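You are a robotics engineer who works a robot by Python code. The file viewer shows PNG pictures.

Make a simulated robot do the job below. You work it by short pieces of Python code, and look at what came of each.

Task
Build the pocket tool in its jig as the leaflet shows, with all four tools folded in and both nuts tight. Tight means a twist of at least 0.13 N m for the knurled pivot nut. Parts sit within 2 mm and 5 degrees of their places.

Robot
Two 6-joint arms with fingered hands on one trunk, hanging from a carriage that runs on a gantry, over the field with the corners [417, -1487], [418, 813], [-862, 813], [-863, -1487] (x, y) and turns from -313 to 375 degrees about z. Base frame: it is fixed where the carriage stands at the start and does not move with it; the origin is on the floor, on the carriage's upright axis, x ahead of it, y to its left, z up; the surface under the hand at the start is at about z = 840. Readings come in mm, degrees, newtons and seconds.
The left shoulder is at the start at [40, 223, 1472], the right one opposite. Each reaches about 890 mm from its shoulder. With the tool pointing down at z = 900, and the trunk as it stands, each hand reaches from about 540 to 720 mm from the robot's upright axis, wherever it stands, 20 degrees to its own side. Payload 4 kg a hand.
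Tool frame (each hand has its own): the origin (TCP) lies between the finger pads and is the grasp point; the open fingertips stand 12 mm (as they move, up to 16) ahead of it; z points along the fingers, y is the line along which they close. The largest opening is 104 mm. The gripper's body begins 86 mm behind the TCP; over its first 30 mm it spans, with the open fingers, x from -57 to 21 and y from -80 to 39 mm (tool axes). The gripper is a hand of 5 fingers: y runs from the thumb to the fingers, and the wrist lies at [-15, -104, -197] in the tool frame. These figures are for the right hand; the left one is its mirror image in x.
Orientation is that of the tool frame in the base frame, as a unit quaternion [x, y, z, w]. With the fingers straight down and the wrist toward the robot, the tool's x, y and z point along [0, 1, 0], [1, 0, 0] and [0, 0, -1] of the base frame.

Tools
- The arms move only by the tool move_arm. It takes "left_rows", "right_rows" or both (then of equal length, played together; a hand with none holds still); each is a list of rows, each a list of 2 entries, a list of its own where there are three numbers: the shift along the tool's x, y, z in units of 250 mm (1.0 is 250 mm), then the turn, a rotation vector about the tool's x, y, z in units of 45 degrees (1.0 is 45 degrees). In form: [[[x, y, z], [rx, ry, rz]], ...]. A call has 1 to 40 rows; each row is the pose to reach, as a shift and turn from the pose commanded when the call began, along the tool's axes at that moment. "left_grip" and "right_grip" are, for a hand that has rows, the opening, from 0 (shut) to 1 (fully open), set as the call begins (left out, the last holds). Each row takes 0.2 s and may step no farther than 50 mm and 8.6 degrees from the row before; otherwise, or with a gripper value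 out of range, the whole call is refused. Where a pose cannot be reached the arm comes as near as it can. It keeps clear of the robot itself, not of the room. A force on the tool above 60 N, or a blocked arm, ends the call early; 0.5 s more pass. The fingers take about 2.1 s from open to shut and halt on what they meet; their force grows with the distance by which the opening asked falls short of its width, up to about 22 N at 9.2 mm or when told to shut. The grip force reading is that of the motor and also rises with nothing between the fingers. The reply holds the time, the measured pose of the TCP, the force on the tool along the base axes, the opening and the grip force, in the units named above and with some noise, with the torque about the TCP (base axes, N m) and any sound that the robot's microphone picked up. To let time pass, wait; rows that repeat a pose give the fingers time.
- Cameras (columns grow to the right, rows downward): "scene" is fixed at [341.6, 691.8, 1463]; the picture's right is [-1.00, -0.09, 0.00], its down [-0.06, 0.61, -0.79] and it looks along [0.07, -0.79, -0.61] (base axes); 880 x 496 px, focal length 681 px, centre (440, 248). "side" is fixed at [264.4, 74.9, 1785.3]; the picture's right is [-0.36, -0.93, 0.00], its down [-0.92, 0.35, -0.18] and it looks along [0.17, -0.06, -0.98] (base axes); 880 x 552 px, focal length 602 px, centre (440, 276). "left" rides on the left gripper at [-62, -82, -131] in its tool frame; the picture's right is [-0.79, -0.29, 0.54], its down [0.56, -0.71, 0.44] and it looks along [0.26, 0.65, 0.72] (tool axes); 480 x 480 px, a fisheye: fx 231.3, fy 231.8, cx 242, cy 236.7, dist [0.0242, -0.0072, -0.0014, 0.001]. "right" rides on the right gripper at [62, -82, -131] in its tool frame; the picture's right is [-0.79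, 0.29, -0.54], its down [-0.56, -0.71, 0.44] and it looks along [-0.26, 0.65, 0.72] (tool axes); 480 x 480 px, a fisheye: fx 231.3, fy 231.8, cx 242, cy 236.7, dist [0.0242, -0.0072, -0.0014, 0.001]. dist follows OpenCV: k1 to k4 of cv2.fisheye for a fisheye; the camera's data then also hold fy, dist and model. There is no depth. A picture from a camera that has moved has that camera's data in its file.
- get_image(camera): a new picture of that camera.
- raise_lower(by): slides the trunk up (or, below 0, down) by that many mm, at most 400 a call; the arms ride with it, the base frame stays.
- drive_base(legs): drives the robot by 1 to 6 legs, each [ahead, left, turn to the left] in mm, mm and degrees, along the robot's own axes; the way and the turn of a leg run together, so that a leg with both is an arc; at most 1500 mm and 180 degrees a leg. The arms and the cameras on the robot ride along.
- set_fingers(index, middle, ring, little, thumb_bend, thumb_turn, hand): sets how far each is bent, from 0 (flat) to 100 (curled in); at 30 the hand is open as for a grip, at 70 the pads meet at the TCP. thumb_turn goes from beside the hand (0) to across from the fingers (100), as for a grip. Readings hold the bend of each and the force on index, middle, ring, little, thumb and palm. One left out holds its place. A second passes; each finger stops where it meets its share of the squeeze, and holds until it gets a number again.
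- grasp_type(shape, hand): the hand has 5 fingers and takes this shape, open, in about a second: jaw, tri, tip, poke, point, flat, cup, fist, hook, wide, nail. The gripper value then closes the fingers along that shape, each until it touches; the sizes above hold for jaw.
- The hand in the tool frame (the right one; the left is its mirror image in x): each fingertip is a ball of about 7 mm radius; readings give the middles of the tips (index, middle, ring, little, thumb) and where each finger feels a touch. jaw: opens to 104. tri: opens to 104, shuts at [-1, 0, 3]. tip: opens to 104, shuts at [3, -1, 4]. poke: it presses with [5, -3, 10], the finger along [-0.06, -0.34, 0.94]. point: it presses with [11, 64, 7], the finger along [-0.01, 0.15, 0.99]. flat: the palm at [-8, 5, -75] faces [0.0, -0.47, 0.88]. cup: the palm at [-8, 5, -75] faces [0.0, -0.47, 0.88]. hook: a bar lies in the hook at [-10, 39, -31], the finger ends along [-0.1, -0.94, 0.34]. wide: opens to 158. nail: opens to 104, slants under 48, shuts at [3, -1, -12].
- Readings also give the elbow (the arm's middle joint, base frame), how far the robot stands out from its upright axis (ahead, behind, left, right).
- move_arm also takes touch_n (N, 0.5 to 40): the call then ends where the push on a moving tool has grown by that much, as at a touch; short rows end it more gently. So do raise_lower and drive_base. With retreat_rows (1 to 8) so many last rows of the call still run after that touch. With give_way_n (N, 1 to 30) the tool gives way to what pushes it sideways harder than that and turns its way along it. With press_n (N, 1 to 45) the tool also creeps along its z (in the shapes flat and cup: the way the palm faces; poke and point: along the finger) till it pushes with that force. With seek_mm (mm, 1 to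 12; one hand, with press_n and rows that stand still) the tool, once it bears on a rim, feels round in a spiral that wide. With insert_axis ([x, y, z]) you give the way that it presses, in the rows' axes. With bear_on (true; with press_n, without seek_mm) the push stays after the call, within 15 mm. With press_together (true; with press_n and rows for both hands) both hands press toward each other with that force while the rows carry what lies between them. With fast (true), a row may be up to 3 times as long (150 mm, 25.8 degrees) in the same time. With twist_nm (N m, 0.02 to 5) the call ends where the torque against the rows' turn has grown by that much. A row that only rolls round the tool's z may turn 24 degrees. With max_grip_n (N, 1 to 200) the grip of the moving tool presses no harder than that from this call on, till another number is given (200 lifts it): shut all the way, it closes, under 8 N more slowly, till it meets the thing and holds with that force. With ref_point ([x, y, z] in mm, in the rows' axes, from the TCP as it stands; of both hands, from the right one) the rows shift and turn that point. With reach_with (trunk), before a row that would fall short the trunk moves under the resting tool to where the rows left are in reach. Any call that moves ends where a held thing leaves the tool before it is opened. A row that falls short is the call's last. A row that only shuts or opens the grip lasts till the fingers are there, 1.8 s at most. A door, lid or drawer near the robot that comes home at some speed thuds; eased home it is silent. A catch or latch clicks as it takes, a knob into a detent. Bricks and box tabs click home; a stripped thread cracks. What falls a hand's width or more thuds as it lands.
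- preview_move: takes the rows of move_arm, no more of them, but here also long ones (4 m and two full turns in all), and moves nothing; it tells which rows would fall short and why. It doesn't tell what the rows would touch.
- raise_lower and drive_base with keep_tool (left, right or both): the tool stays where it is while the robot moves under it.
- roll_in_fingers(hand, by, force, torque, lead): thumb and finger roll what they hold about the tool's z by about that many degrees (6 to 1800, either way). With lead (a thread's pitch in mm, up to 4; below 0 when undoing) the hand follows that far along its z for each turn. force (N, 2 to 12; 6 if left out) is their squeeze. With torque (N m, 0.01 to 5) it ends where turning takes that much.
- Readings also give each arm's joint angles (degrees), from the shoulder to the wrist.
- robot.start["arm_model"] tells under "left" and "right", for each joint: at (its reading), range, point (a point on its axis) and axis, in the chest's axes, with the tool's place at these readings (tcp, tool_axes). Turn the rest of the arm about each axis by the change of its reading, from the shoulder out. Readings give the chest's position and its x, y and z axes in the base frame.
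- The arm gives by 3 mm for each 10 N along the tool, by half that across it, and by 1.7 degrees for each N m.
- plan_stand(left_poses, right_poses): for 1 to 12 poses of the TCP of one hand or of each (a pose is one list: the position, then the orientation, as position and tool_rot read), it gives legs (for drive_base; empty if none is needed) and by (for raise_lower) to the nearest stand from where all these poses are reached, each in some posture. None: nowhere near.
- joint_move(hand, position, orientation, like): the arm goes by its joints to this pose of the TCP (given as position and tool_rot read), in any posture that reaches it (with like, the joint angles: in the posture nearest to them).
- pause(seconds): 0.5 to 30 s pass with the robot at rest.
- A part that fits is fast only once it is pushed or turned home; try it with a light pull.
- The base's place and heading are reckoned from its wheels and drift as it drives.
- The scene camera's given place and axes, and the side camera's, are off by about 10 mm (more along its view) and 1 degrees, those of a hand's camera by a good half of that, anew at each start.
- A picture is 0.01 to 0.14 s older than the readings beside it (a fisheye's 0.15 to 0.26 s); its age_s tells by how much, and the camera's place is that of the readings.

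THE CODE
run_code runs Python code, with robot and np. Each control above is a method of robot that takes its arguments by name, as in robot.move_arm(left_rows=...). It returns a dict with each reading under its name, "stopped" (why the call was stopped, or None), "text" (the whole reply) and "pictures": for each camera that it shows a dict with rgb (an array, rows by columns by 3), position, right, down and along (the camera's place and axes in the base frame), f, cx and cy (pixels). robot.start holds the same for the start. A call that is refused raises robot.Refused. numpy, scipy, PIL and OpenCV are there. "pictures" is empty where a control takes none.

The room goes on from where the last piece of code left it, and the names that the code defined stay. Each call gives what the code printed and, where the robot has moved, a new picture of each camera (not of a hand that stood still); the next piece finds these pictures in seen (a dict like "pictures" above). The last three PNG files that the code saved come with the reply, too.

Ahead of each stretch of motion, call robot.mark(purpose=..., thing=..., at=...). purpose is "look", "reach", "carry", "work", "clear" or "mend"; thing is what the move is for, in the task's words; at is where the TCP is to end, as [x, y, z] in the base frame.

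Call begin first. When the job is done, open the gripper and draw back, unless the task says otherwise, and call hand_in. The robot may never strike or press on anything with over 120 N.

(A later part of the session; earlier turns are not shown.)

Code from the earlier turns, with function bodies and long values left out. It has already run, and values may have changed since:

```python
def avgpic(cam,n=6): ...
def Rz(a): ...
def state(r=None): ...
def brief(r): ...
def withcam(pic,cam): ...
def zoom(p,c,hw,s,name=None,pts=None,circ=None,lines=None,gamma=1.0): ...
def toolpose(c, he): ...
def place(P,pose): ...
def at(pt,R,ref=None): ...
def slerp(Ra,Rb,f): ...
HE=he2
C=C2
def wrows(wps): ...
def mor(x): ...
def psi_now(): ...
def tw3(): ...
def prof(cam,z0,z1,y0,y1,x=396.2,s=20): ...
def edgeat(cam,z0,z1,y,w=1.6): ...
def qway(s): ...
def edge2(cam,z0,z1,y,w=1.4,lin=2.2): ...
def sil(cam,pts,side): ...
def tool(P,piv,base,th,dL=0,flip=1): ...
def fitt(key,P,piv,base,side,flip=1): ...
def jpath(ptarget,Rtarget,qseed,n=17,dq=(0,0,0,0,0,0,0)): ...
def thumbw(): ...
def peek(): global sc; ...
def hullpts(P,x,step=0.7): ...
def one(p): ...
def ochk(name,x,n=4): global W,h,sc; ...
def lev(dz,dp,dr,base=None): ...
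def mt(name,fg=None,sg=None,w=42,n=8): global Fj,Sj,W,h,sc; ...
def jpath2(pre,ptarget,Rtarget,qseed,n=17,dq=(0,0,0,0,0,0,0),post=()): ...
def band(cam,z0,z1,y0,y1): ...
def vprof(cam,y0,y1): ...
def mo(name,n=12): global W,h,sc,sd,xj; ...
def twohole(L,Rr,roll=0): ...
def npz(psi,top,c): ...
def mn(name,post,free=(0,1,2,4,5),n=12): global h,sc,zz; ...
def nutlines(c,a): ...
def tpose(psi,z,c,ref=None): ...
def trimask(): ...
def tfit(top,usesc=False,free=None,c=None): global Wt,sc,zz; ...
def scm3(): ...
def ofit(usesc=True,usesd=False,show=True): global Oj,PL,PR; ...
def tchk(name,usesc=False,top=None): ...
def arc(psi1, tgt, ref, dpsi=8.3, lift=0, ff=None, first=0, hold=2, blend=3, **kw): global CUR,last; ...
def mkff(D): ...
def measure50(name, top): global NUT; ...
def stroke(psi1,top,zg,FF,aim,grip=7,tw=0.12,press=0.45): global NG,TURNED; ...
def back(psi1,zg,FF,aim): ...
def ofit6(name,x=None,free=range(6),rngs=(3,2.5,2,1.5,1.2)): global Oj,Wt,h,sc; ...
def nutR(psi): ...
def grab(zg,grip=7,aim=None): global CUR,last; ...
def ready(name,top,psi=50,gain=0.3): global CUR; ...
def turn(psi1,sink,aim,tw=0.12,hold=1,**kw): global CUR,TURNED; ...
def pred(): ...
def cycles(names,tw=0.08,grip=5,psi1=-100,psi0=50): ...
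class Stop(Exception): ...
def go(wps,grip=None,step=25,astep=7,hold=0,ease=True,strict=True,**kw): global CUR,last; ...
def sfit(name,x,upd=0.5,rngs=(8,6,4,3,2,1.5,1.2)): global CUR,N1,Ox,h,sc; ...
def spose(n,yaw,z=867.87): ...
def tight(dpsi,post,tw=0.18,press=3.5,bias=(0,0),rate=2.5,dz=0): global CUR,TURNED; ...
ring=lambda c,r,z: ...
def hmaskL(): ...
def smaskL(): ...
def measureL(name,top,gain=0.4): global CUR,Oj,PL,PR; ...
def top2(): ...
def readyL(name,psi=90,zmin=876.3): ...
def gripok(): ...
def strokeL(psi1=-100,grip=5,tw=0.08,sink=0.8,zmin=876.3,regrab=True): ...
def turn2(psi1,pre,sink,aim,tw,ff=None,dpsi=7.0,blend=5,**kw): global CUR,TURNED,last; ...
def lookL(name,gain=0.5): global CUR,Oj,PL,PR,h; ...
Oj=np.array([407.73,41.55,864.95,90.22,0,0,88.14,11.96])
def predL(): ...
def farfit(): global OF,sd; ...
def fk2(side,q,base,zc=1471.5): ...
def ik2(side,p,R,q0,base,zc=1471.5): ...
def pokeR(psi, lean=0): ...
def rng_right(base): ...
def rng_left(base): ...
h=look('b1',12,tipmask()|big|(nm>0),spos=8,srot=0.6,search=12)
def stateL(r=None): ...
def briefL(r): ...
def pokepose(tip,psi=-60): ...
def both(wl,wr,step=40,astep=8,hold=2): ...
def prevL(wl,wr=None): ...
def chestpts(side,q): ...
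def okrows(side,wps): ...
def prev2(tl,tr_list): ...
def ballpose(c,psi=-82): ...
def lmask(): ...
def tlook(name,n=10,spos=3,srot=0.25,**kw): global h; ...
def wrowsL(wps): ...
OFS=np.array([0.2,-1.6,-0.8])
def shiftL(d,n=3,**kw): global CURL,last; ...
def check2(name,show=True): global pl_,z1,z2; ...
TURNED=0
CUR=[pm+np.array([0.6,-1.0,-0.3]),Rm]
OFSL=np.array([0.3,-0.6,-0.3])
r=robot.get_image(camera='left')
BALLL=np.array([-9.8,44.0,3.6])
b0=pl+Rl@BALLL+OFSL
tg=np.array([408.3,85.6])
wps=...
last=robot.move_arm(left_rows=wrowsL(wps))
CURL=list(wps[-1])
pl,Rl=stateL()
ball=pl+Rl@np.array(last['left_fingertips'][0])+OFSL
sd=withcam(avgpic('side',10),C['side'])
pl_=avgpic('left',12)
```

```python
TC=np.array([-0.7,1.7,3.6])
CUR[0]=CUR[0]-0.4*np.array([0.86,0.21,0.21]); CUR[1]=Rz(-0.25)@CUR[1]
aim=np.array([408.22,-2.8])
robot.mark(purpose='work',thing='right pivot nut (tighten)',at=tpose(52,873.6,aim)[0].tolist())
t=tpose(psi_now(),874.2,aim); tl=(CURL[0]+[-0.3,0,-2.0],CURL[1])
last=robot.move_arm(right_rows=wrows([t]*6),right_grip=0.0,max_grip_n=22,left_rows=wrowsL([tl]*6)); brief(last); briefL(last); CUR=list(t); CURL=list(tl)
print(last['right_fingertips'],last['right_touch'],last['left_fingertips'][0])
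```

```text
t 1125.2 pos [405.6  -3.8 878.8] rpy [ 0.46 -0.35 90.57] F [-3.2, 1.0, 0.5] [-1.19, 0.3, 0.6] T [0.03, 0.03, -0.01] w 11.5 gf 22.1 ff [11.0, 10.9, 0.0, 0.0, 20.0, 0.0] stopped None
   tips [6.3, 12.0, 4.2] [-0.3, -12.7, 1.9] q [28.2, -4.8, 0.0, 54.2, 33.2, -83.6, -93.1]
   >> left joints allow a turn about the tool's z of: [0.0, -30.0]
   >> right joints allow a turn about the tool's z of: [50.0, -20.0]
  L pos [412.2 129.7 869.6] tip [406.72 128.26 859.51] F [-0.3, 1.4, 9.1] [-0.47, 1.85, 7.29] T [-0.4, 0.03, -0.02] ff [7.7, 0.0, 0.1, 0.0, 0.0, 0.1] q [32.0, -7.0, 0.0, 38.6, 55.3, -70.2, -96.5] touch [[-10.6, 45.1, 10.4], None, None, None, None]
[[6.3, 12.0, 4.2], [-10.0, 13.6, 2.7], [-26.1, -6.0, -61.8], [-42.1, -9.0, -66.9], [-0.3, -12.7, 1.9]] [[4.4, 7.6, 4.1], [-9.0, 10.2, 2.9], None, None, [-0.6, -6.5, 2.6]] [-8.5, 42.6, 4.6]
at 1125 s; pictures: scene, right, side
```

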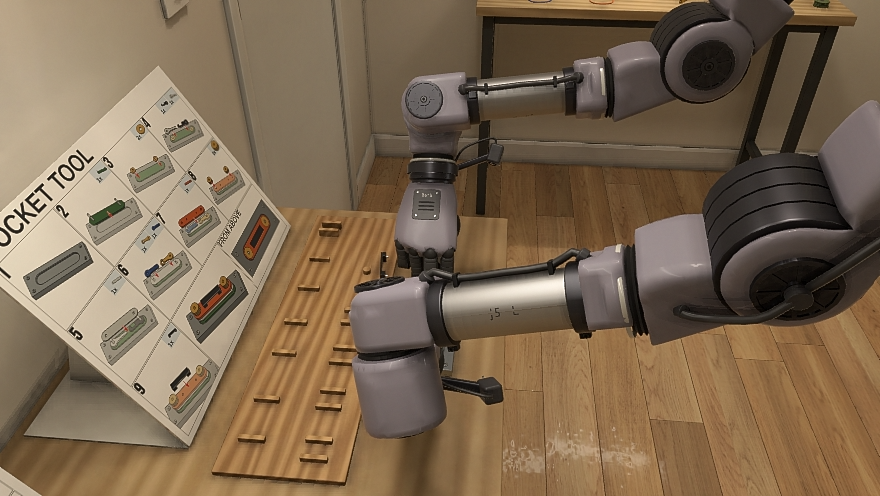

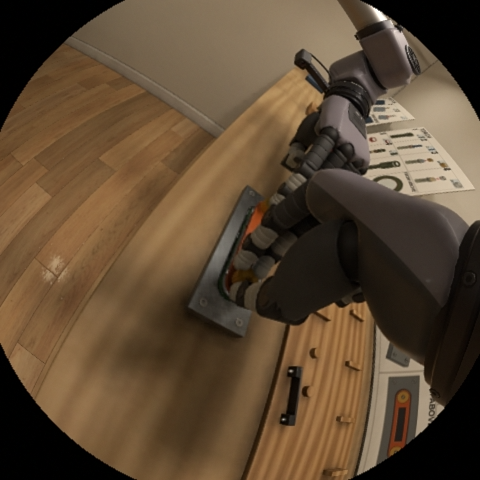

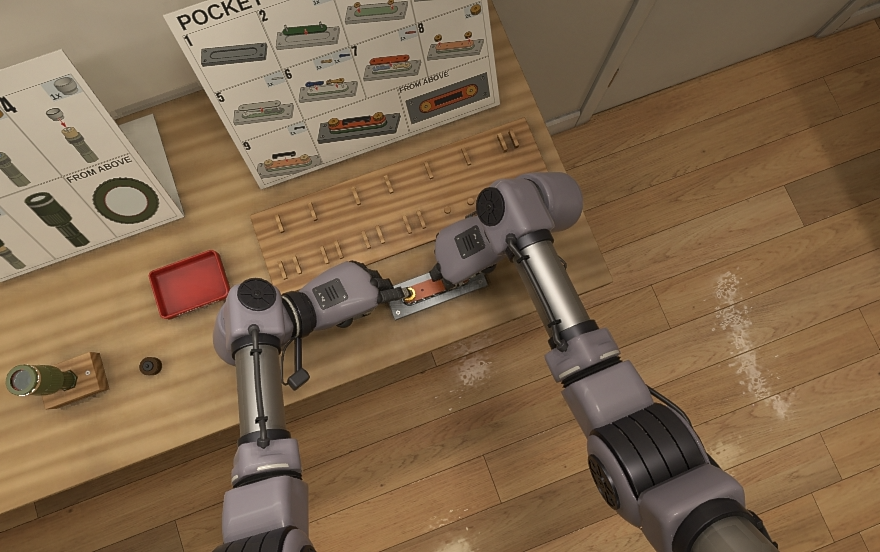

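```python
def turn3(psi1,pre,sink,aim,dpsi=6.0,blend=5,hold=2,**kw):
    global last,CUR,TURNED
    psi0=psi_now(); g0=CUR[0]+CUR[1]@TC; dR=CUR[1]@nutR(psi0).T
    n=int(np.ceil(abs(psi1-psi0)/dpsi))+1; w=np.ones(n); w[0]=w[-1]=0.5; s=np.cumsum(w)/w.sum(); wps=[]
    for k,f in enumerate(s):
        fx=min(1,(k+1)/min(blend,n)); ps=psi0+(psi1-psi0)*f
        p=np.r_[g0[:2]+(np.array(aim)-g0[:2])*fx,g0[2]-pre*min(1,(k+1)/2)-sink*f]; R=slerp(dR,np.eye(3),fx)@nutR(ps)
        wps.append(at(p,R,ref=TC))
    last=robot.move_arm(right_rows=wrows(wps+[wps[-1]]*hold),**kw); brief(last); briefL(last)
    if last['stopped']: pm,Rm=state(); CUR=[pm+OFS,Rm]
    else: CUR=list(wps[-1]); TURNED+=round(psi0-psi1)
    pm,Rm=state(); print('   turned',TURNED,last['right_fingertips'],last.get('right_touch'),'F tool',Rm.T@np.array(last['right_ft_force']),'left tip',last['left_fingertips'][0])
OFS=np.array([1.0,-0.6,-0.8])
turn3(54,0.5,0.05,aim+[-0.3,0.1])
```

```text
t 1127.5 pos [403.9  -2.2 878.7] rpy [ 0.37  0.36 54.25] F [-2.6, 2.4, 0.4] [-2.65, 1.86, 0.75] T [-0.04, 0.02, 0.16] w 10.3 gf 22.4 ff [16.7, 11.0, 0.0, 0.0, 19.2, 0.0] stopped None
   tips [6.1, 11.3, 3.3] [-1.7, -11.9, 2.4] q [14.2, -7.8, 0.0, 74.1, 23.7, -67.9, -59.6]
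   >> right joints allow a turn about the tool's z of: [10.0, -60.0]
  L pos [412.2 130.1 869.4] tip [406.72 128.68 859.3 ] F [0.6, 0.6, 7.0] [-0.12, 1.41, 7.99] T [-0.29, 0.01, 0.03] ff [7.9, 0.0, 0.0, 0.0, 0.1, 0.0] q [32.0, -7.0, 0.0, 38.6, 55.2, -70.2, -96.4] touch [[-10.5, 45.3, 10.6], None, None, None, None]
   turned 78 [[6.1, 11.3, 3.3], [-10.5, 13.6, 3.8], [-27.2, -4.3, -66.2], [-43.5, -6.9, -70.4], [-1.7, -11.9, 2.4]] [[3.1, 8.3, 3.2], [-6.9, 10.3, 3.6], None, None, [-2.0, -6.6, 4.2]] F tool [ 3.51  0.43 -0.38] left tip [-9.2, 44.0, 5.7]
at 1128 s; pictures: scene, right, side
```

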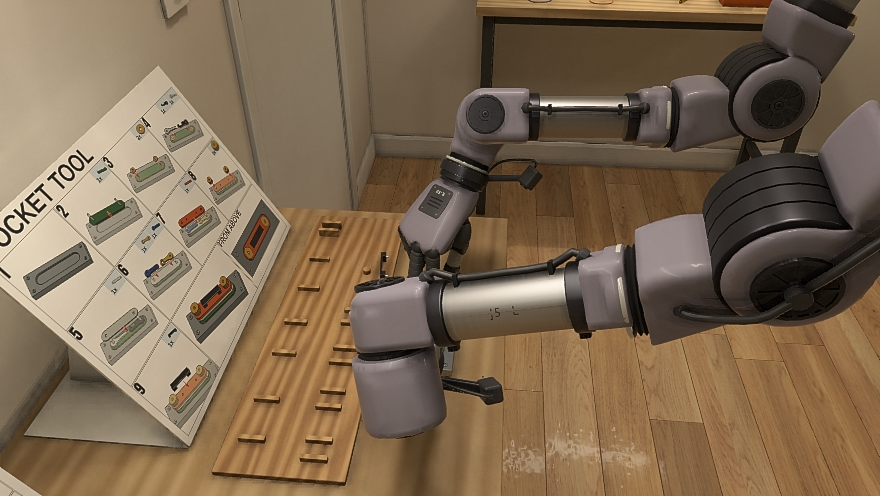

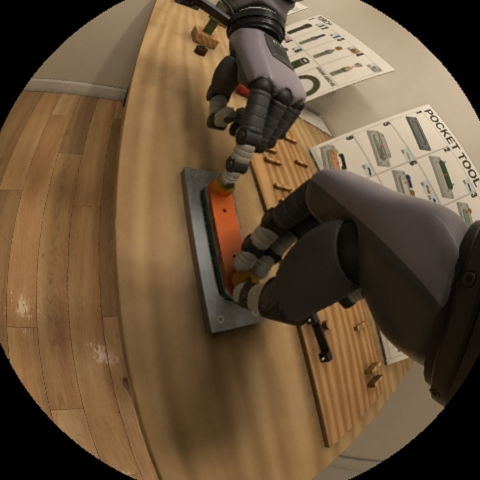

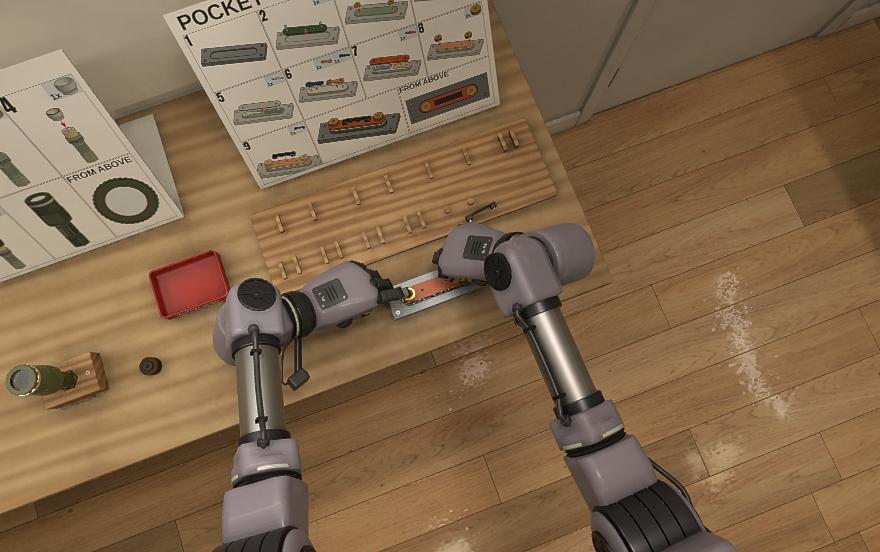

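```python
turn3(42,0.15,0.02,aim+[-0.9,0.6],dpsi=5,hold=2)
T=[last['right_wrist_torque'][2]]
for k in range(2):
    last=robot.pause(seconds=0.5); T.append(last['right_wrist_torque'][2]); print(last['right_wrist_torque'],last['right_mean force'],last['right_finger forces'],last['right_fingertips'][0])
print(T,np.mean(T))
```

```text
t 1128.8 pos [406.3  -0.8 882.7] rpy [ 0.2  -0.16 41.99] F [-2.7, 2.0, 7.7] [-2.46, 2.1, 7.92] T [0.03, 0.07, 0.08] w 8.1 gf 22.2 ff [13.6, 7.9, 0.1, 0.0, 19.7, 0.0] stopped None
   tips [6.5, 8.1, 3.2] [-0.9, -5.8, 0.9] q [10.8, -10.1, 0.0, 77.9, 16.9, -61.9, -47.8]
   >> right joints allow a turn about the tool's z of: [0.0, -70.0]
  L pos [412.4 130.  869.4] tip [406.92 128.58 859.3 ] F [-0.1, 0.4, 8.1] [-0.71, 1.49, 7.93] T [-0.43, 0.04, -0.08] ff [6.5, 0.0, 0.1, 0.1, 0.0, 0.0] q [32.0, -7.0, 0.0, 38.5, 55.2, -70.2, -96.5] touch [[-9.9, 45.2, 11.0], None, None, None, None]
   turned 90 [[6.5, 8.1, 3.2], [-10.5, 11.5, 3.0], [-27.2, -4.3, -66.2], [-43.5, -6.9, -70.4], [-0.9, -5.8, 0.9]] [[3.5, 8.1, 8.8], [-5.2, 9.3, 9.7], None, None, [-0.9, -9.3, 9.0]] F tool [ 3.32 -0.65 -7.69] left tip [-9.2, 44.0, 5.7]
[0.05, 0.02, 0.03] [-2.3, 2.31, 8.19] [13.3, 8.0, 0.0, 0.1, 18.8, 0.0] [6.5, 8.1, 3.2]
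[0.04, 0.0, 0.04] [-2.5, 2.51, 7.94] [13.2, 7.9, 0.1, 0.0, 18.5, 0.0] [6.5, 8.1, 3.2]
[0.08, 0.03, 0.04] 0.049999999999999996
at 1130 s; pictures: scene, right, side
```

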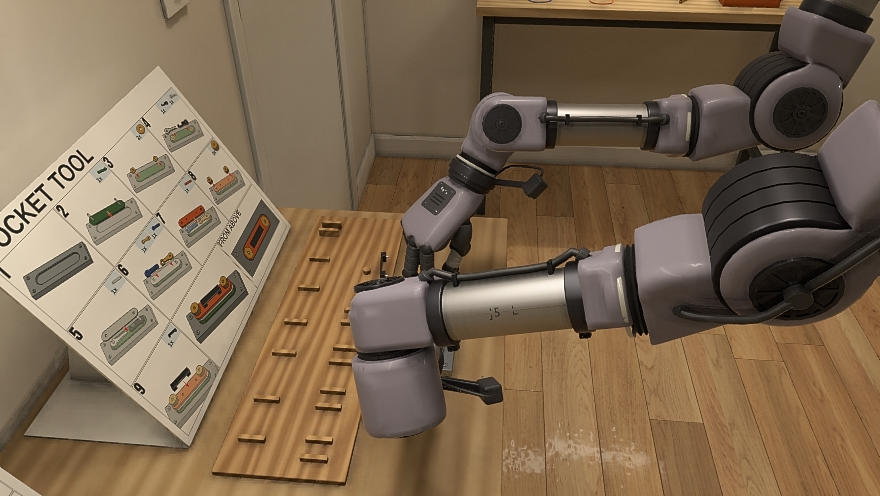

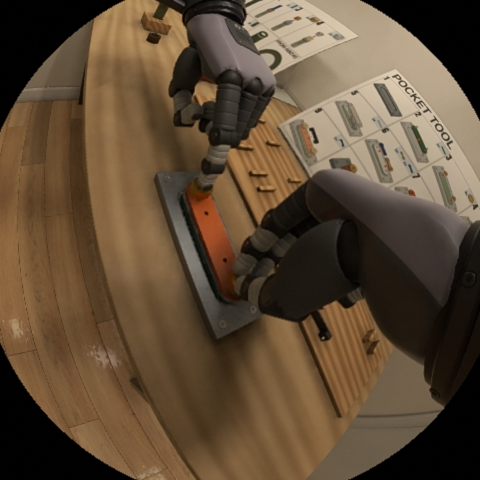

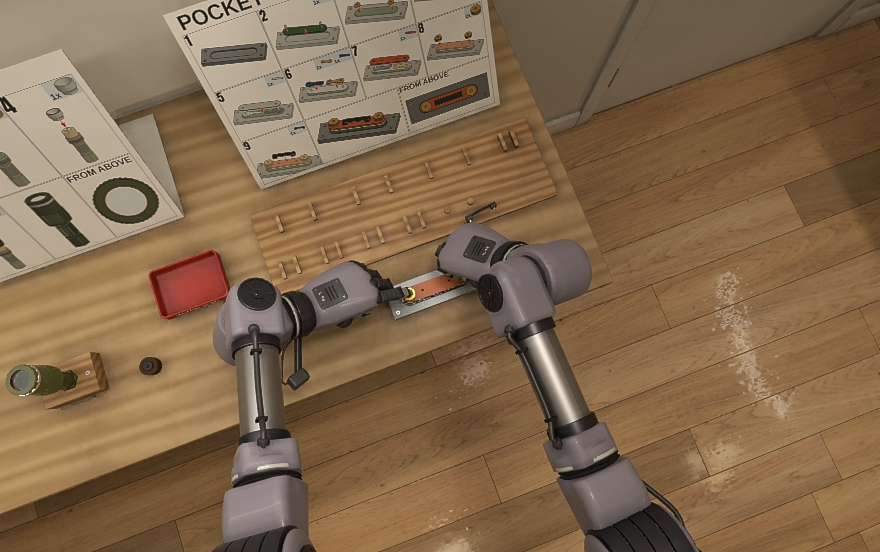

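```python
TILT=-3.5
robot.mark(purpose='reach',thing='right pivot nut (lower grip)',at=tpose(88,874.5,aim)[0].tolist())
g0=CUR[0]+CUR[1]@TC; N1=np.array([408.3,-2.7]); wps=[(CUR[0]+[0,0,2],CUR[1]),(CUR[0]+[0,0,3],CUR[1])]
dR=CUR[1]@nutR(42).T
for k,f in enumerate([1/12,3/12,5/12,7/12,9/12,11/12,1]):
    ps=42+(88-42)*f; a=min(1,f*2); p=np.r_[g0[:2]+(N1-g0[:2])*a, g0[2]+3+(874.6-g0[2]-3)*f**2]
    wps.append(at(p,slerp(dR,np.eye(3),a)@nutR(ps),ref=TC))
rows=wrows(wps+[wps[-1]]*2)
r=robot.preview_move(right_rows=rows); print(r['text'].split('\n')[0])
last=robot.move_arm(right_rows=rows,right_grip=30/104); brief(last); briefL(last); assert not last['stopped']; CUR=list(wps[-1])
E=[CUR[0].copy(),CUR[1].copy()]
tlook('b8',12); pm,Rm=state(); print('seen-meas',CUR[0]-pm,'centre',CUR[0]+CUR[1]@TC)
tfit(876.0,c=N1); print(tw3())
pl_=avgpic('left',12); zoom(pl_,(250,230),(45,55),8,'c.png',gamma=0.55)
```

```text
every row is in reach
t 1133.1 pos [406.1  -3.9 878.5] rpy [ 0.29 -3.55 88.04] F [0.5, 0.9, 0.3] [-0.24, -0.16, 0.11] T [0.01, -0.01, 0.0] w 30.6 gf 0.2 ff [0.0, 0.0, 0.0, 0.0, 0.1, 0.1] stopped None
   tips [6.7, 21.7, 3.7] [0.2, -22.9, 2.6] q [27.2, -3.4, 0.0, 55.4, 37.9, -82.7, -92.4]
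   >> right joints allow a turn about the tool's z of: [60.0, -20.0]
  L pos [412.6 129.6 869.6] tip [407.12 128.18 859.5 ] F [0.1, 1.4, 8.0] [-0.18, 1.54, 7.87] T [-0.41, -0.02, 0.03] ff [7.6, 0.1, 0.1, 0.1, 0.0, 0.0] q [32.0, -7.0, 0.0, 38.6, 55.2, -70.2, -96.4] touch [[-9.3, 45.8, 11.6], None, None, None, None]
loc d [-0.57  1.32 -0.11  0.07 -0.21  0.08] sd [0.62 0.51 0.41] n 241 med 0.12 tool [407.19  -4.99 878.01] [ 0.1  -3.46 88.  ]
   seen - expected [-0.35 -0.4  -0.07] [-0.04  0.1   0.01]
seen-meas [ 1.09 -1.09 -0.49] centre [407.95  -3.1  874.52]
cyl [407.74  -3.2  876.     0.     0.     0.     9.66   7.97   2.47] sd [0.07 0.06] [(114, 0.19)]
   tips-nut [[-6.5, 21.3, -0.3], [10.0, 21.1, -1.1], [-1.5, -23.5, -1.9]] nut in tool [-0.5   1.69  2.12]
[[401.28  18.11 875.7 ]
 [417.78  17.89 874.89]
 [406.23 -26.67 874.1 ]]
at 1134 s; pictures: scene, right, side, a.png, c.png
```

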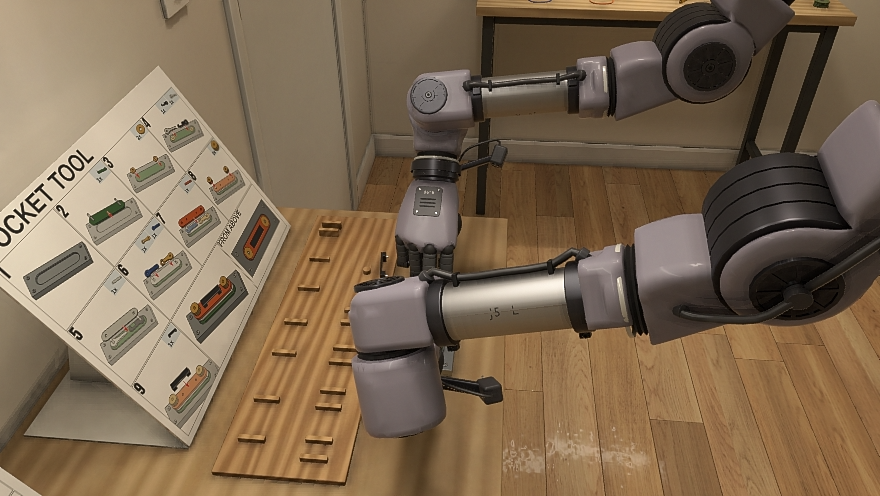

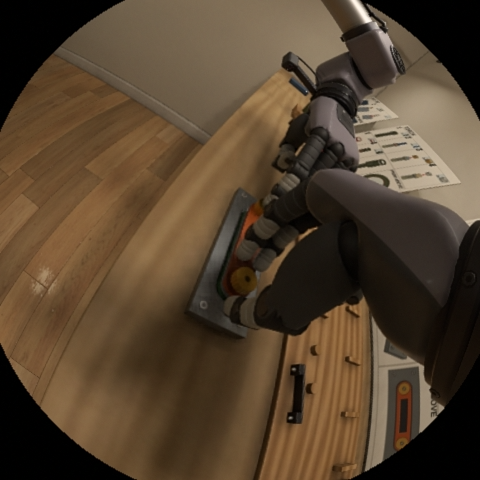

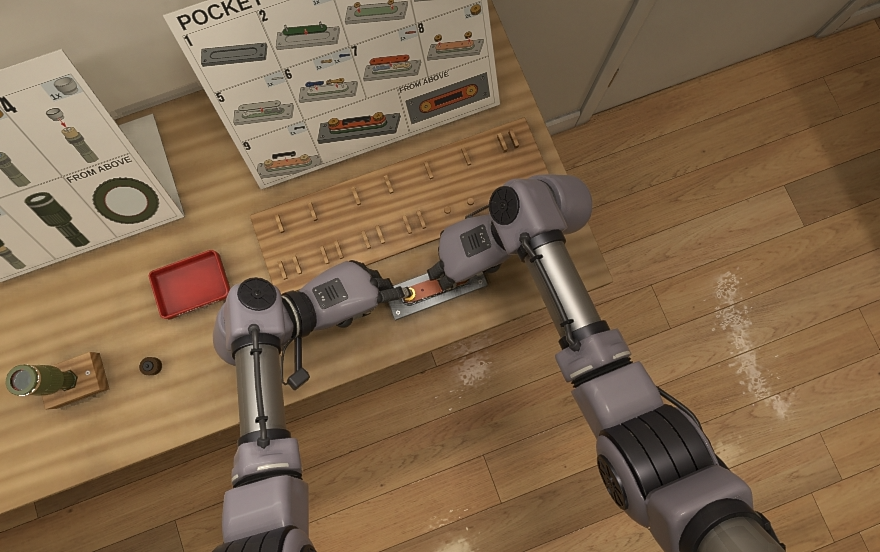

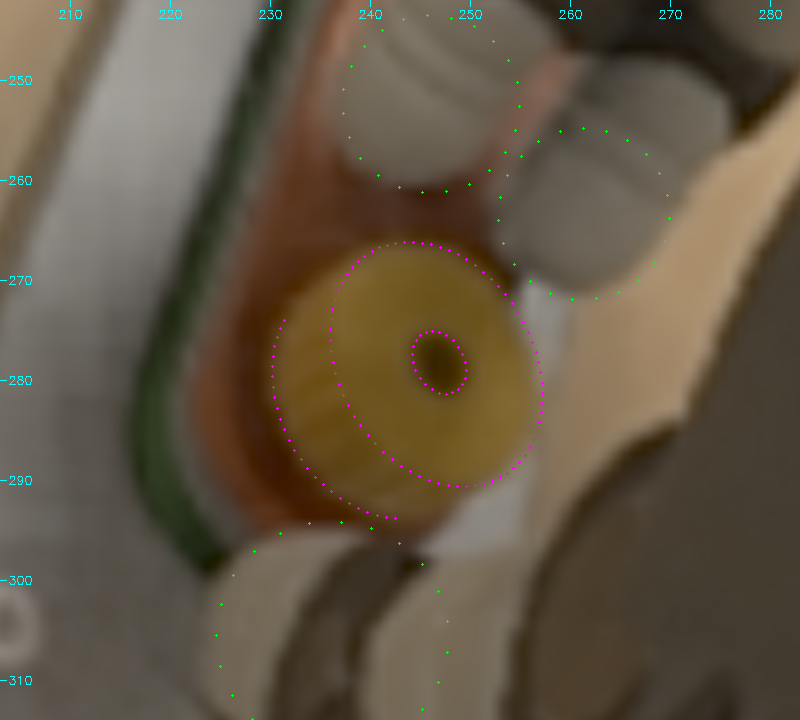

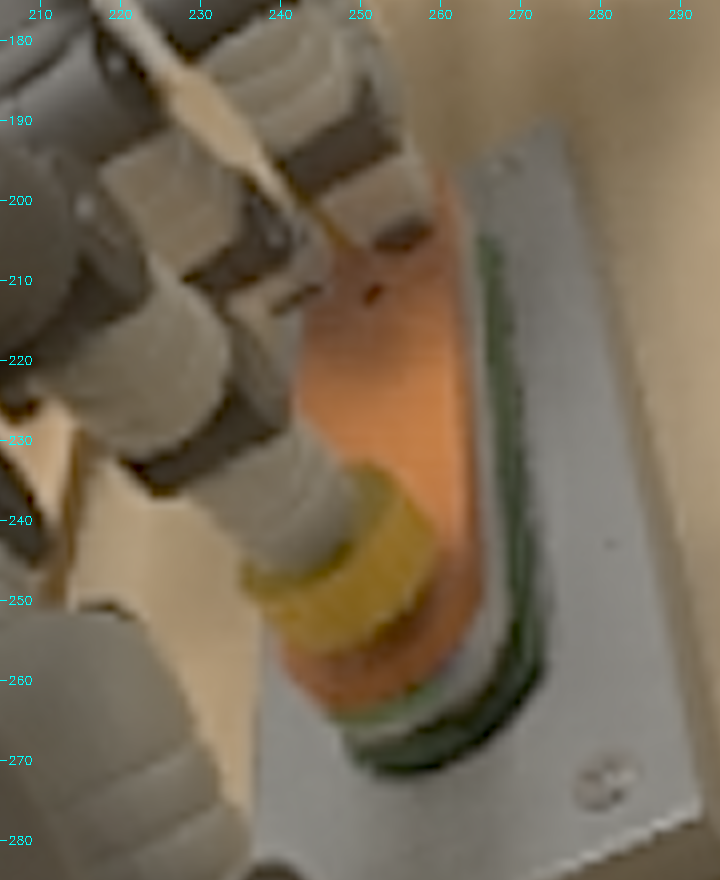

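```python
aim=np.array([407.85,-3.05]); CUR[0]=CUR[0]+0.4*np.array([0.35,0.4,0.07])
robot.mark(purpose='work',thing='right pivot nut (tighten)',at=tpose(58,872.8,aim)[0].tolist())
t=tpose(psi_now(),873.2,aim)
last=robot.move_arm(right_rows=wrows([t]*5),right_grip=0.0,max_grip_n=22); brief(last); briefL(last); CUR=list(t)
print(last['right_fingertips'],last['right_touch'])
pm,Rm=state(); print('tips z',(pm+[1.1,-1.0,-0.6]+(np.array(last['right_fingertips'])+[0,1,0])@Rm.T)[[0,1,4],2])
```

```text
t 1135.4 pos [403.2  -3.8 877.5] rpy [ 0.41 -3.66 88.04] F [-1.3, 2.2, -0.4] [-0.21, 1.75, 0.19] T [0.06, -0.01, 0.0] w 9.5 gf 21.8 ff [11.0, 14.9, 0.0, 0.0, 18.3, 0.1] stopped None
   tips [6.6, 10.4, 4.5] [0.9, -12.7, 3.1] q [27.1, -3.3, 0.0, 55.3, 38.0, -82.7, -92.5]
   >> right joints allow a turn about the tool's z of: [60.0, -20.0]
  L pos [412.6 130.1 869.5] tip [407.12 128.68 859.4 ] F [0.8, 2.4, 8.1] [0.03, 1.17, 7.86] T [-0.42, 0.04, -0.04] ff [8.8, 0.0, 0.0, 0.1, 0.0, 0.1] q [32.0, -7.0, 0.0, 38.6, 55.2, -70.1, -96.4] touch [[-10.5, 45.0, 10.6], None, None, None, None]
[[6.6, 10.4, 4.5], [-9.8, 12.1, 5.1], [-25.7, -7.2, -58.4], [-41.1, -8.2, -65.2], [0.9, -12.7, 3.1]] [[3.6, 8.2, 3.4], [-8.6, 8.7, 3.7], None, None, [-2.4, -9.3, 3.1]]
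tips z [873.18 872.58 873.07]
at 1135 s; pictures: scene, right, side
```

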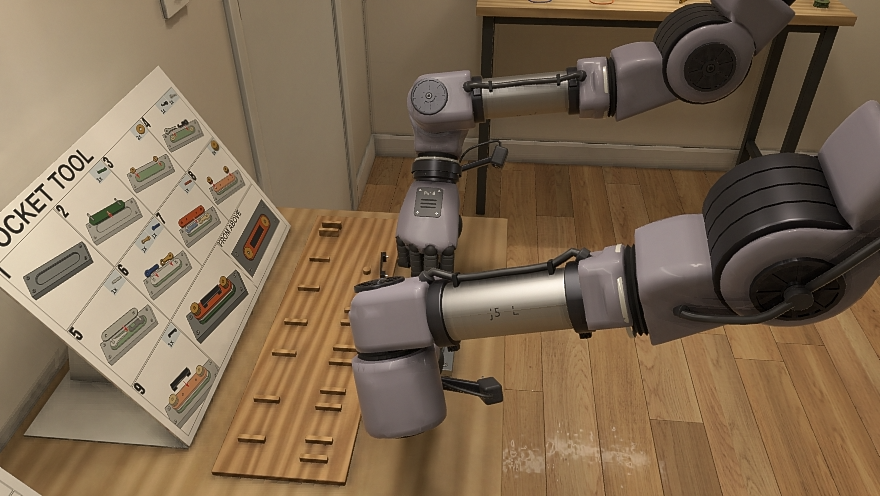

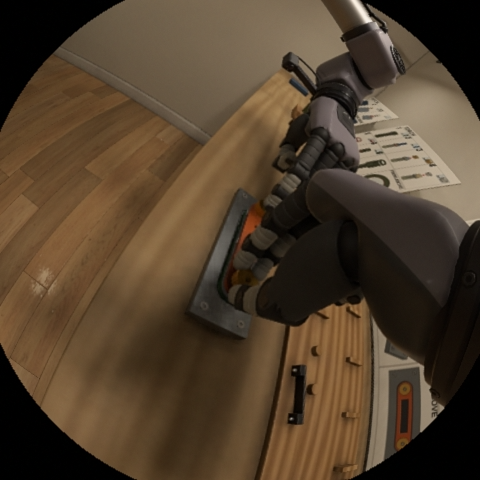

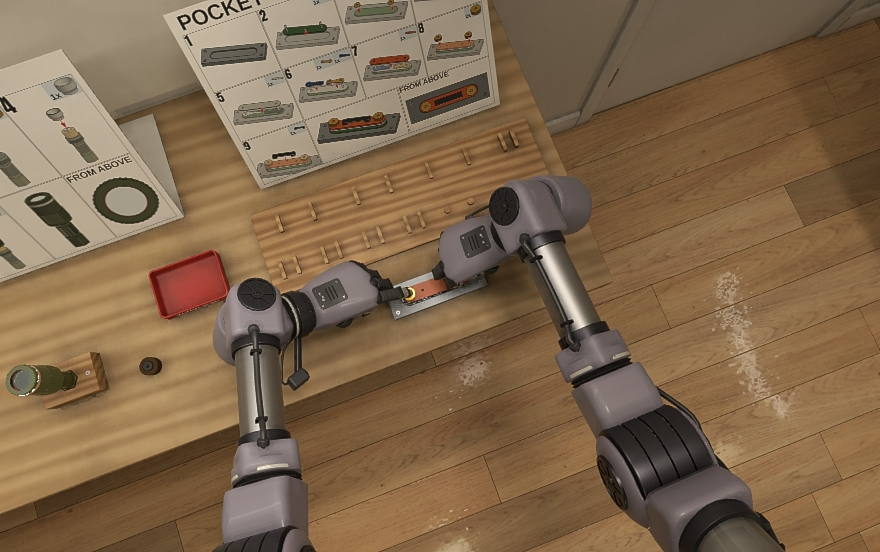

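```python
tlook('b9',12,update=False); tp,tR=toolpose(C['b9'],HE); print('nut in tool',tR.T@(np.r_[aim,873.2]-tp))
O=Oj.copy(); O[:6]=[407.9,41.0,864.95,89.75,0,0]
zoom(h,(243,275),(45,45),9,'a.png',gamma=0.55,lines=[place(mor(O)[0],O)],circ=[(np.r_[aim,876],2.5)])
```

```text
loc d [-0.76  1.66  2.09  0.14 -0.19  0.14] sd [0.62 0.51 0.4 ] n 249 med 0.13 tool [406.69  -4.18 877.13] [ 0.12 -3.64 88.09]
   seen - expected [-0.39  0.76  0.44] [0.15 0.11 0.09]
nut in tool [-1.13  0.91  4.  ]
at 1135 s; pictures: a.png
```

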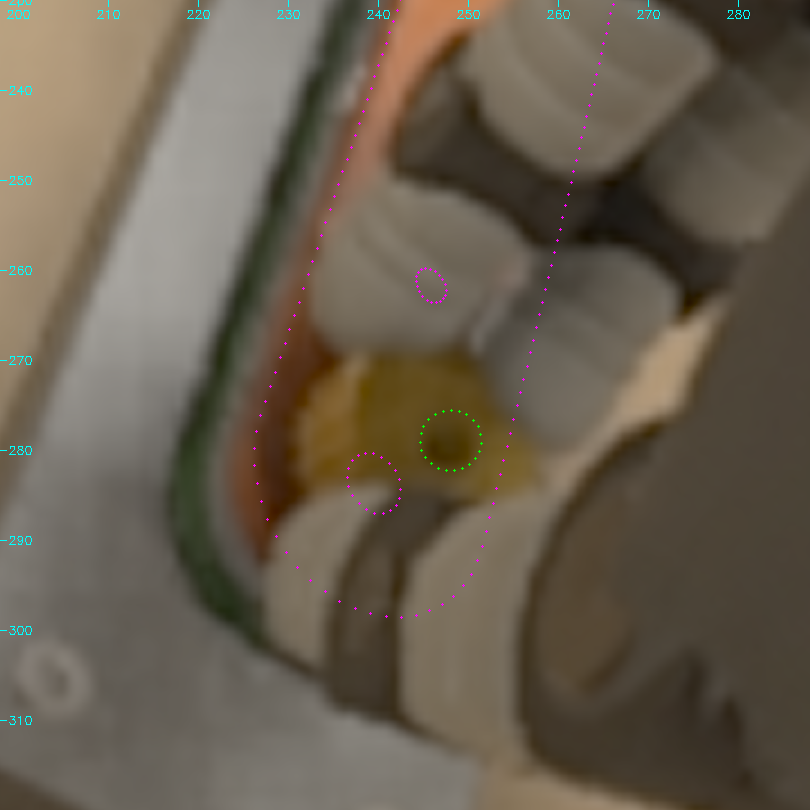

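```python
turn3(58,0.3,0.0,aim,dpsi=6,hold=2)
T=[last['right_wrist_torque'][2]]
if T[0]>0.12:
    for k in range(2):
        last=robot.pause(seconds=0.5); T.append(last['right_wrist_torque'][2]); print(last['right_wrist_torque'],last['right_mean force'],last['right_finger forces'],last['right_fingertips'][0],last['right_fingertips'][4])
print(T,np.mean(T))
```

```text
t 1137.1 pos [400.6  -1.9 877.1] rpy [ 0.75 -3.48 58.26] F [-5.1, 5.7, 2.5] [-5.27, 5.44, 1.95] T [0.02, 0.06, 0.03] w 5.7 gf 21.5 ff [7.0, 13.5, 0.1, 0.0, 17.4, 0.0] stopped None
   tips [6.2, 2.7, 2.5] [0.5, -6.0, -0.1] q [14.0, -5.6, 0.0, 73.9, 30.9, -68.5, -65.0]
   >> right joints allow a turn about the tool's z of: [30.0, -60.0]
  L pos [411.6 130.9 868.2] tip [406.12 129.47 858.11] F [-0.9, 2.2, 8.2] [0.41, 0.63, 7.89] T [-0.47, 0.03, 0.04] ff [8.4, 0.0, 0.0, 0.0, 0.0, 0.1] q [32.0, -7.0, 0.0, 38.6, 55.2, -70.1, -96.4] touch [[-8.6, 48.1, 10.8], None, None, None, None]
   turned 120 [[6.2, 2.7, 2.5], [-9.9, 13.6, 5.0], [-27.4, -4.5, -66.2], [-42.6, -7.0, -71.1], [0.5, -6.0, -0.1]] [[2.8, 1.9, 7.4], [-9.5, 12.3, 5.4], None, None, [-3.2, -5.3, 3.2]] F tool [ 7.37  2.31 -2.27] left tip [-10.0, 43.9, 4.4]
[0.03] 0.03
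at 1137 s; pictures: scene, right, side
```

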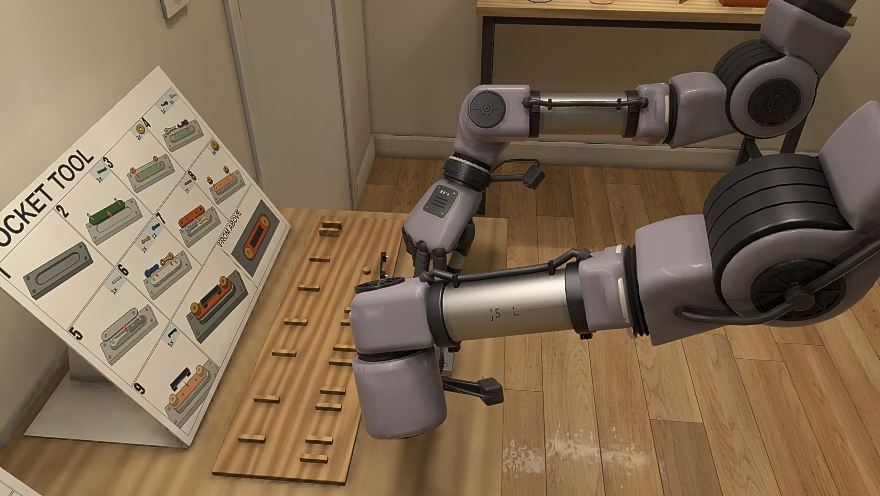

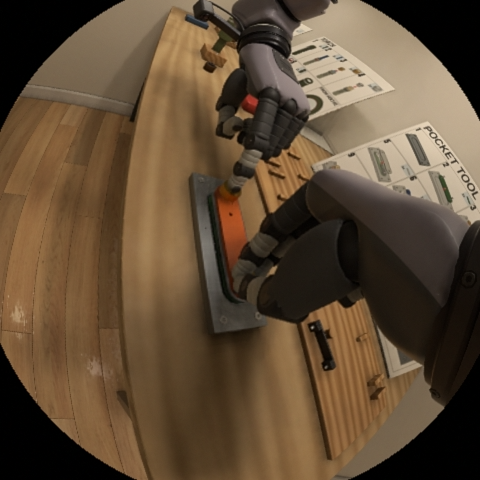

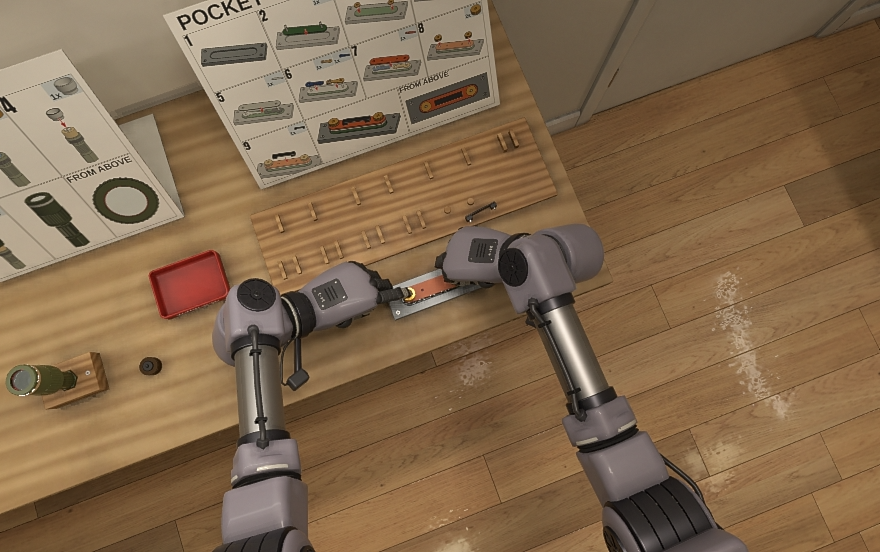

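```python
TC=np.array([0.0,1.5,3.6])
robot.mark(purpose='reach',thing='right pivot nut (new grip to check the twist)',at=tpose(80,874.3,aim)[0].tolist())
N1=np.array([408.1,-2.9])
arc(80,[N1[0],N1[1],874.4],TC,lift=1.5,first=3,blend=2,right_grip=30/104); briefL(last); assert not last['stopped']
E=[CUR[0].copy(),CUR[1].copy()]
tlook('b10',12); pm,Rm=state(); print('seen-meas',CUR[0]-pm,'centre',CUR[0]+CUR[1]@TC)
tfit(876.0,c=N1); print(tw3())
pl_=avgpic('left',12); zoom(pl_,(250,230),(45,55),8,'c.png',gamma=0.55)
```

```text
t 1141.0 pos [405.8  -3.5 879.1] rpy [-0.05 -3.57 80.47] F [-0.1, 0.8, -0.7] [0.27, 0.29, -0.09] T [-0.04, -0.04, -0.03] w 31.6 gf 0.0 ff [0.1, 0.0, 0.0, 0.1, 0.0, 0.0] stopped None
   tips [7.8, 22.7, 4.7] [-0.2, -22.2, 3.1] q [23.3, -3.5, 0.0, 61.6, 37.4, -79.4, -85.3]
   >> right joints allow a turn about the tool's z of: [50.0, -30.0]
  L pos [412.1 128.5 869.2] tip [406.62 127.08 859.1 ] F [1.2, 0.9, 8.1] [-0.2, 1.64, 8.01] T [-0.33, -0.02, 0.05] ff [9.0, 0.1, 0.0, 0.0, 0.0, 0.0] q [32.0, -7.0, 0.0, 38.6, 55.2, -70.2, -96.4] touch [[-10.2, 45.4, 11.1], None, None, None, None]
loc d [ 0.48  1.96  0.99  0.   -0.13  0.19] sd [0.63 0.59 0.41] n 246 med 0.19 tool [407.94  -4.9  878.79] [-0.22 -3.5  80.16]
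   seen - expected [ 0.14 -0.31  0.89] [-0.04 -0.22  0.15]
seen-meas [ 2.14 -1.4  -0.31] centre [408.25  -3.21 875.29]
cyl [407.88  -3.06 876.     0.     0.     0.     9.66   7.97   2.47] sd [0.06 0.06] [(116, 0.16)]
   tips-nut [[-3.5, 23.1, -0.5], [14.2, 20.2, 0.3], [-3.3, -22.5, -1.6]] nut in tool [0.39 1.62 2.89]
[[404.37  20.02 875.51]
 [422.12  17.1  876.3 ]
 [404.57 -25.6  874.4 ]]
at 1145 s; pictures: scene, right, side, a.png, c.png
```

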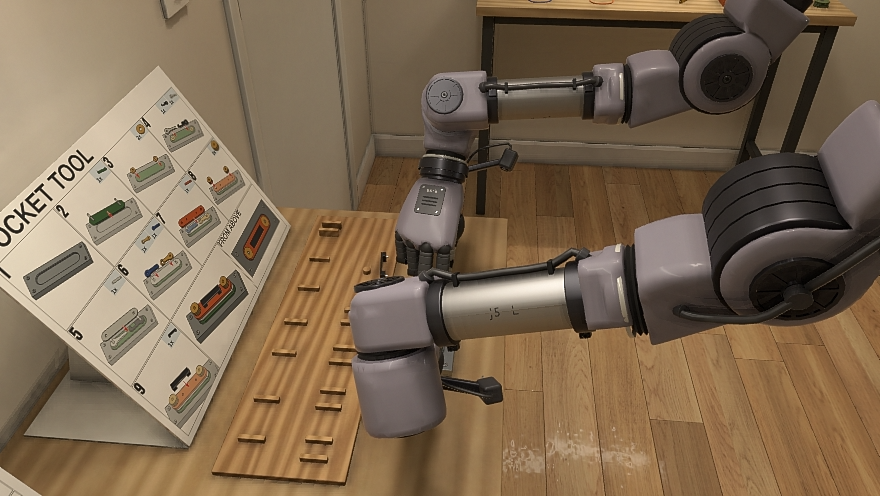

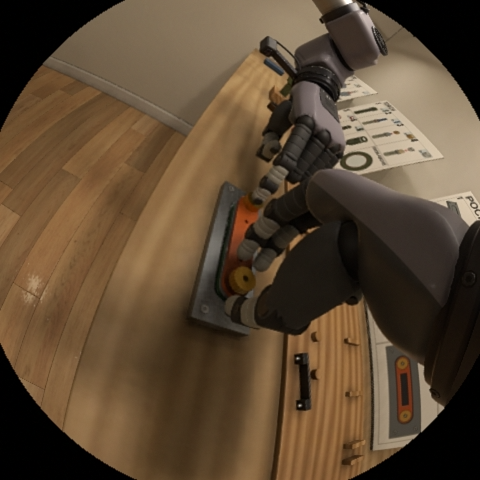

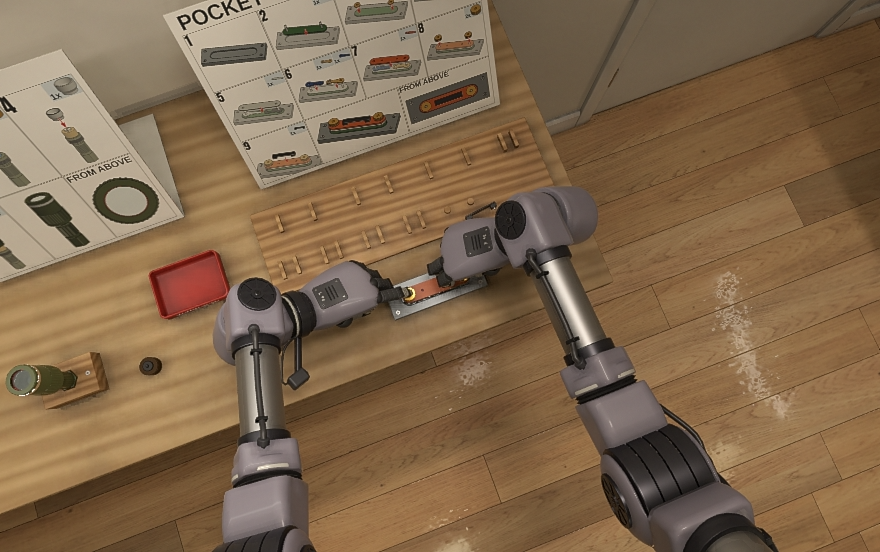

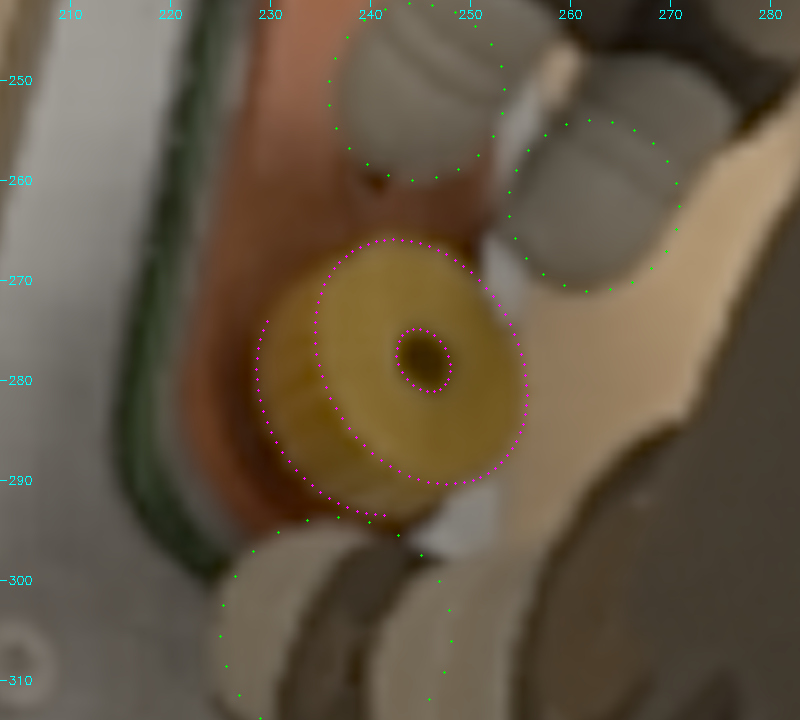

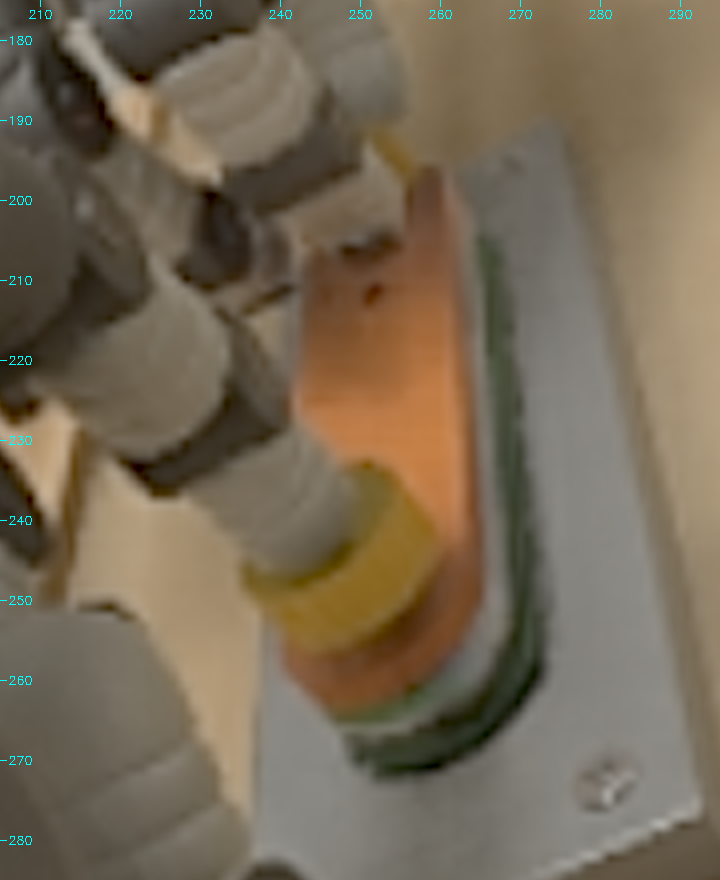

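```python
TC=np.array([0.3,1.5,3.6])
aim=np.array([407.9,-3.05]); CUR[0]=CUR[0]-0.5*np.array([0.14,-0.31,0.89])
robot.mark(purpose='work',thing='right pivot nut (tighten and check the twist)',at=tpose(58,873.0,aim)[0].tolist())
t=tpose(psi_now(),873.3,aim)
last=robot.move_arm(right_rows=wrows([t]*5),right_grip=0.0,max_grip_n=22); brief(last); CUR=list(t)
print(last['right_fingertips'],last['right_touch'])
ff=last['right_finger forces']; T=[]
if min(ff[0],ff[1])>5 and ff[4]>14 and abs(last['right_fingertips'][0][1]-12)<2.5:
    turn3(65,0.3,0.0,aim,dpsi=5,hold=2); T.append(last['right_wrist_torque'][2])
print(T)
```

```text
t 1146.4 pos [405.5  -4.9 877.8] rpy [ 0.42 -3.53 80.23] F [0.3, 0.2, -0.9] [0.18, 0.88, -0.01] T [0.03, -0.02, 0.01] w 13.1 gf 16.4 ff [6.8, 8.7, 0.0, 0.0, 13.6, 0.1] stopped None
   tips [7.0, 13.1, 4.0] [-0.2, -12.9, 2.1] q [23.6, -3.5, 0.0, 60.8, 37.4, -79.3, -85.2]
   >> right joints allow a turn about the tool's z of: [50.0, -30.0]
[[7.0, 13.1, 4.0], [-10.4, 13.5, 4.1], [-26.1, -6.5, -58.0], [-42.5, -9.1, -64.6], [-0.2, -12.9, 2.1]] [[4.1, 8.4, 2.9], [-8.0, 9.0, 3.5], None, None, [-1.4, -7.5, 2.9]]
[]
at 1146 s; pictures: scene, right, side
```

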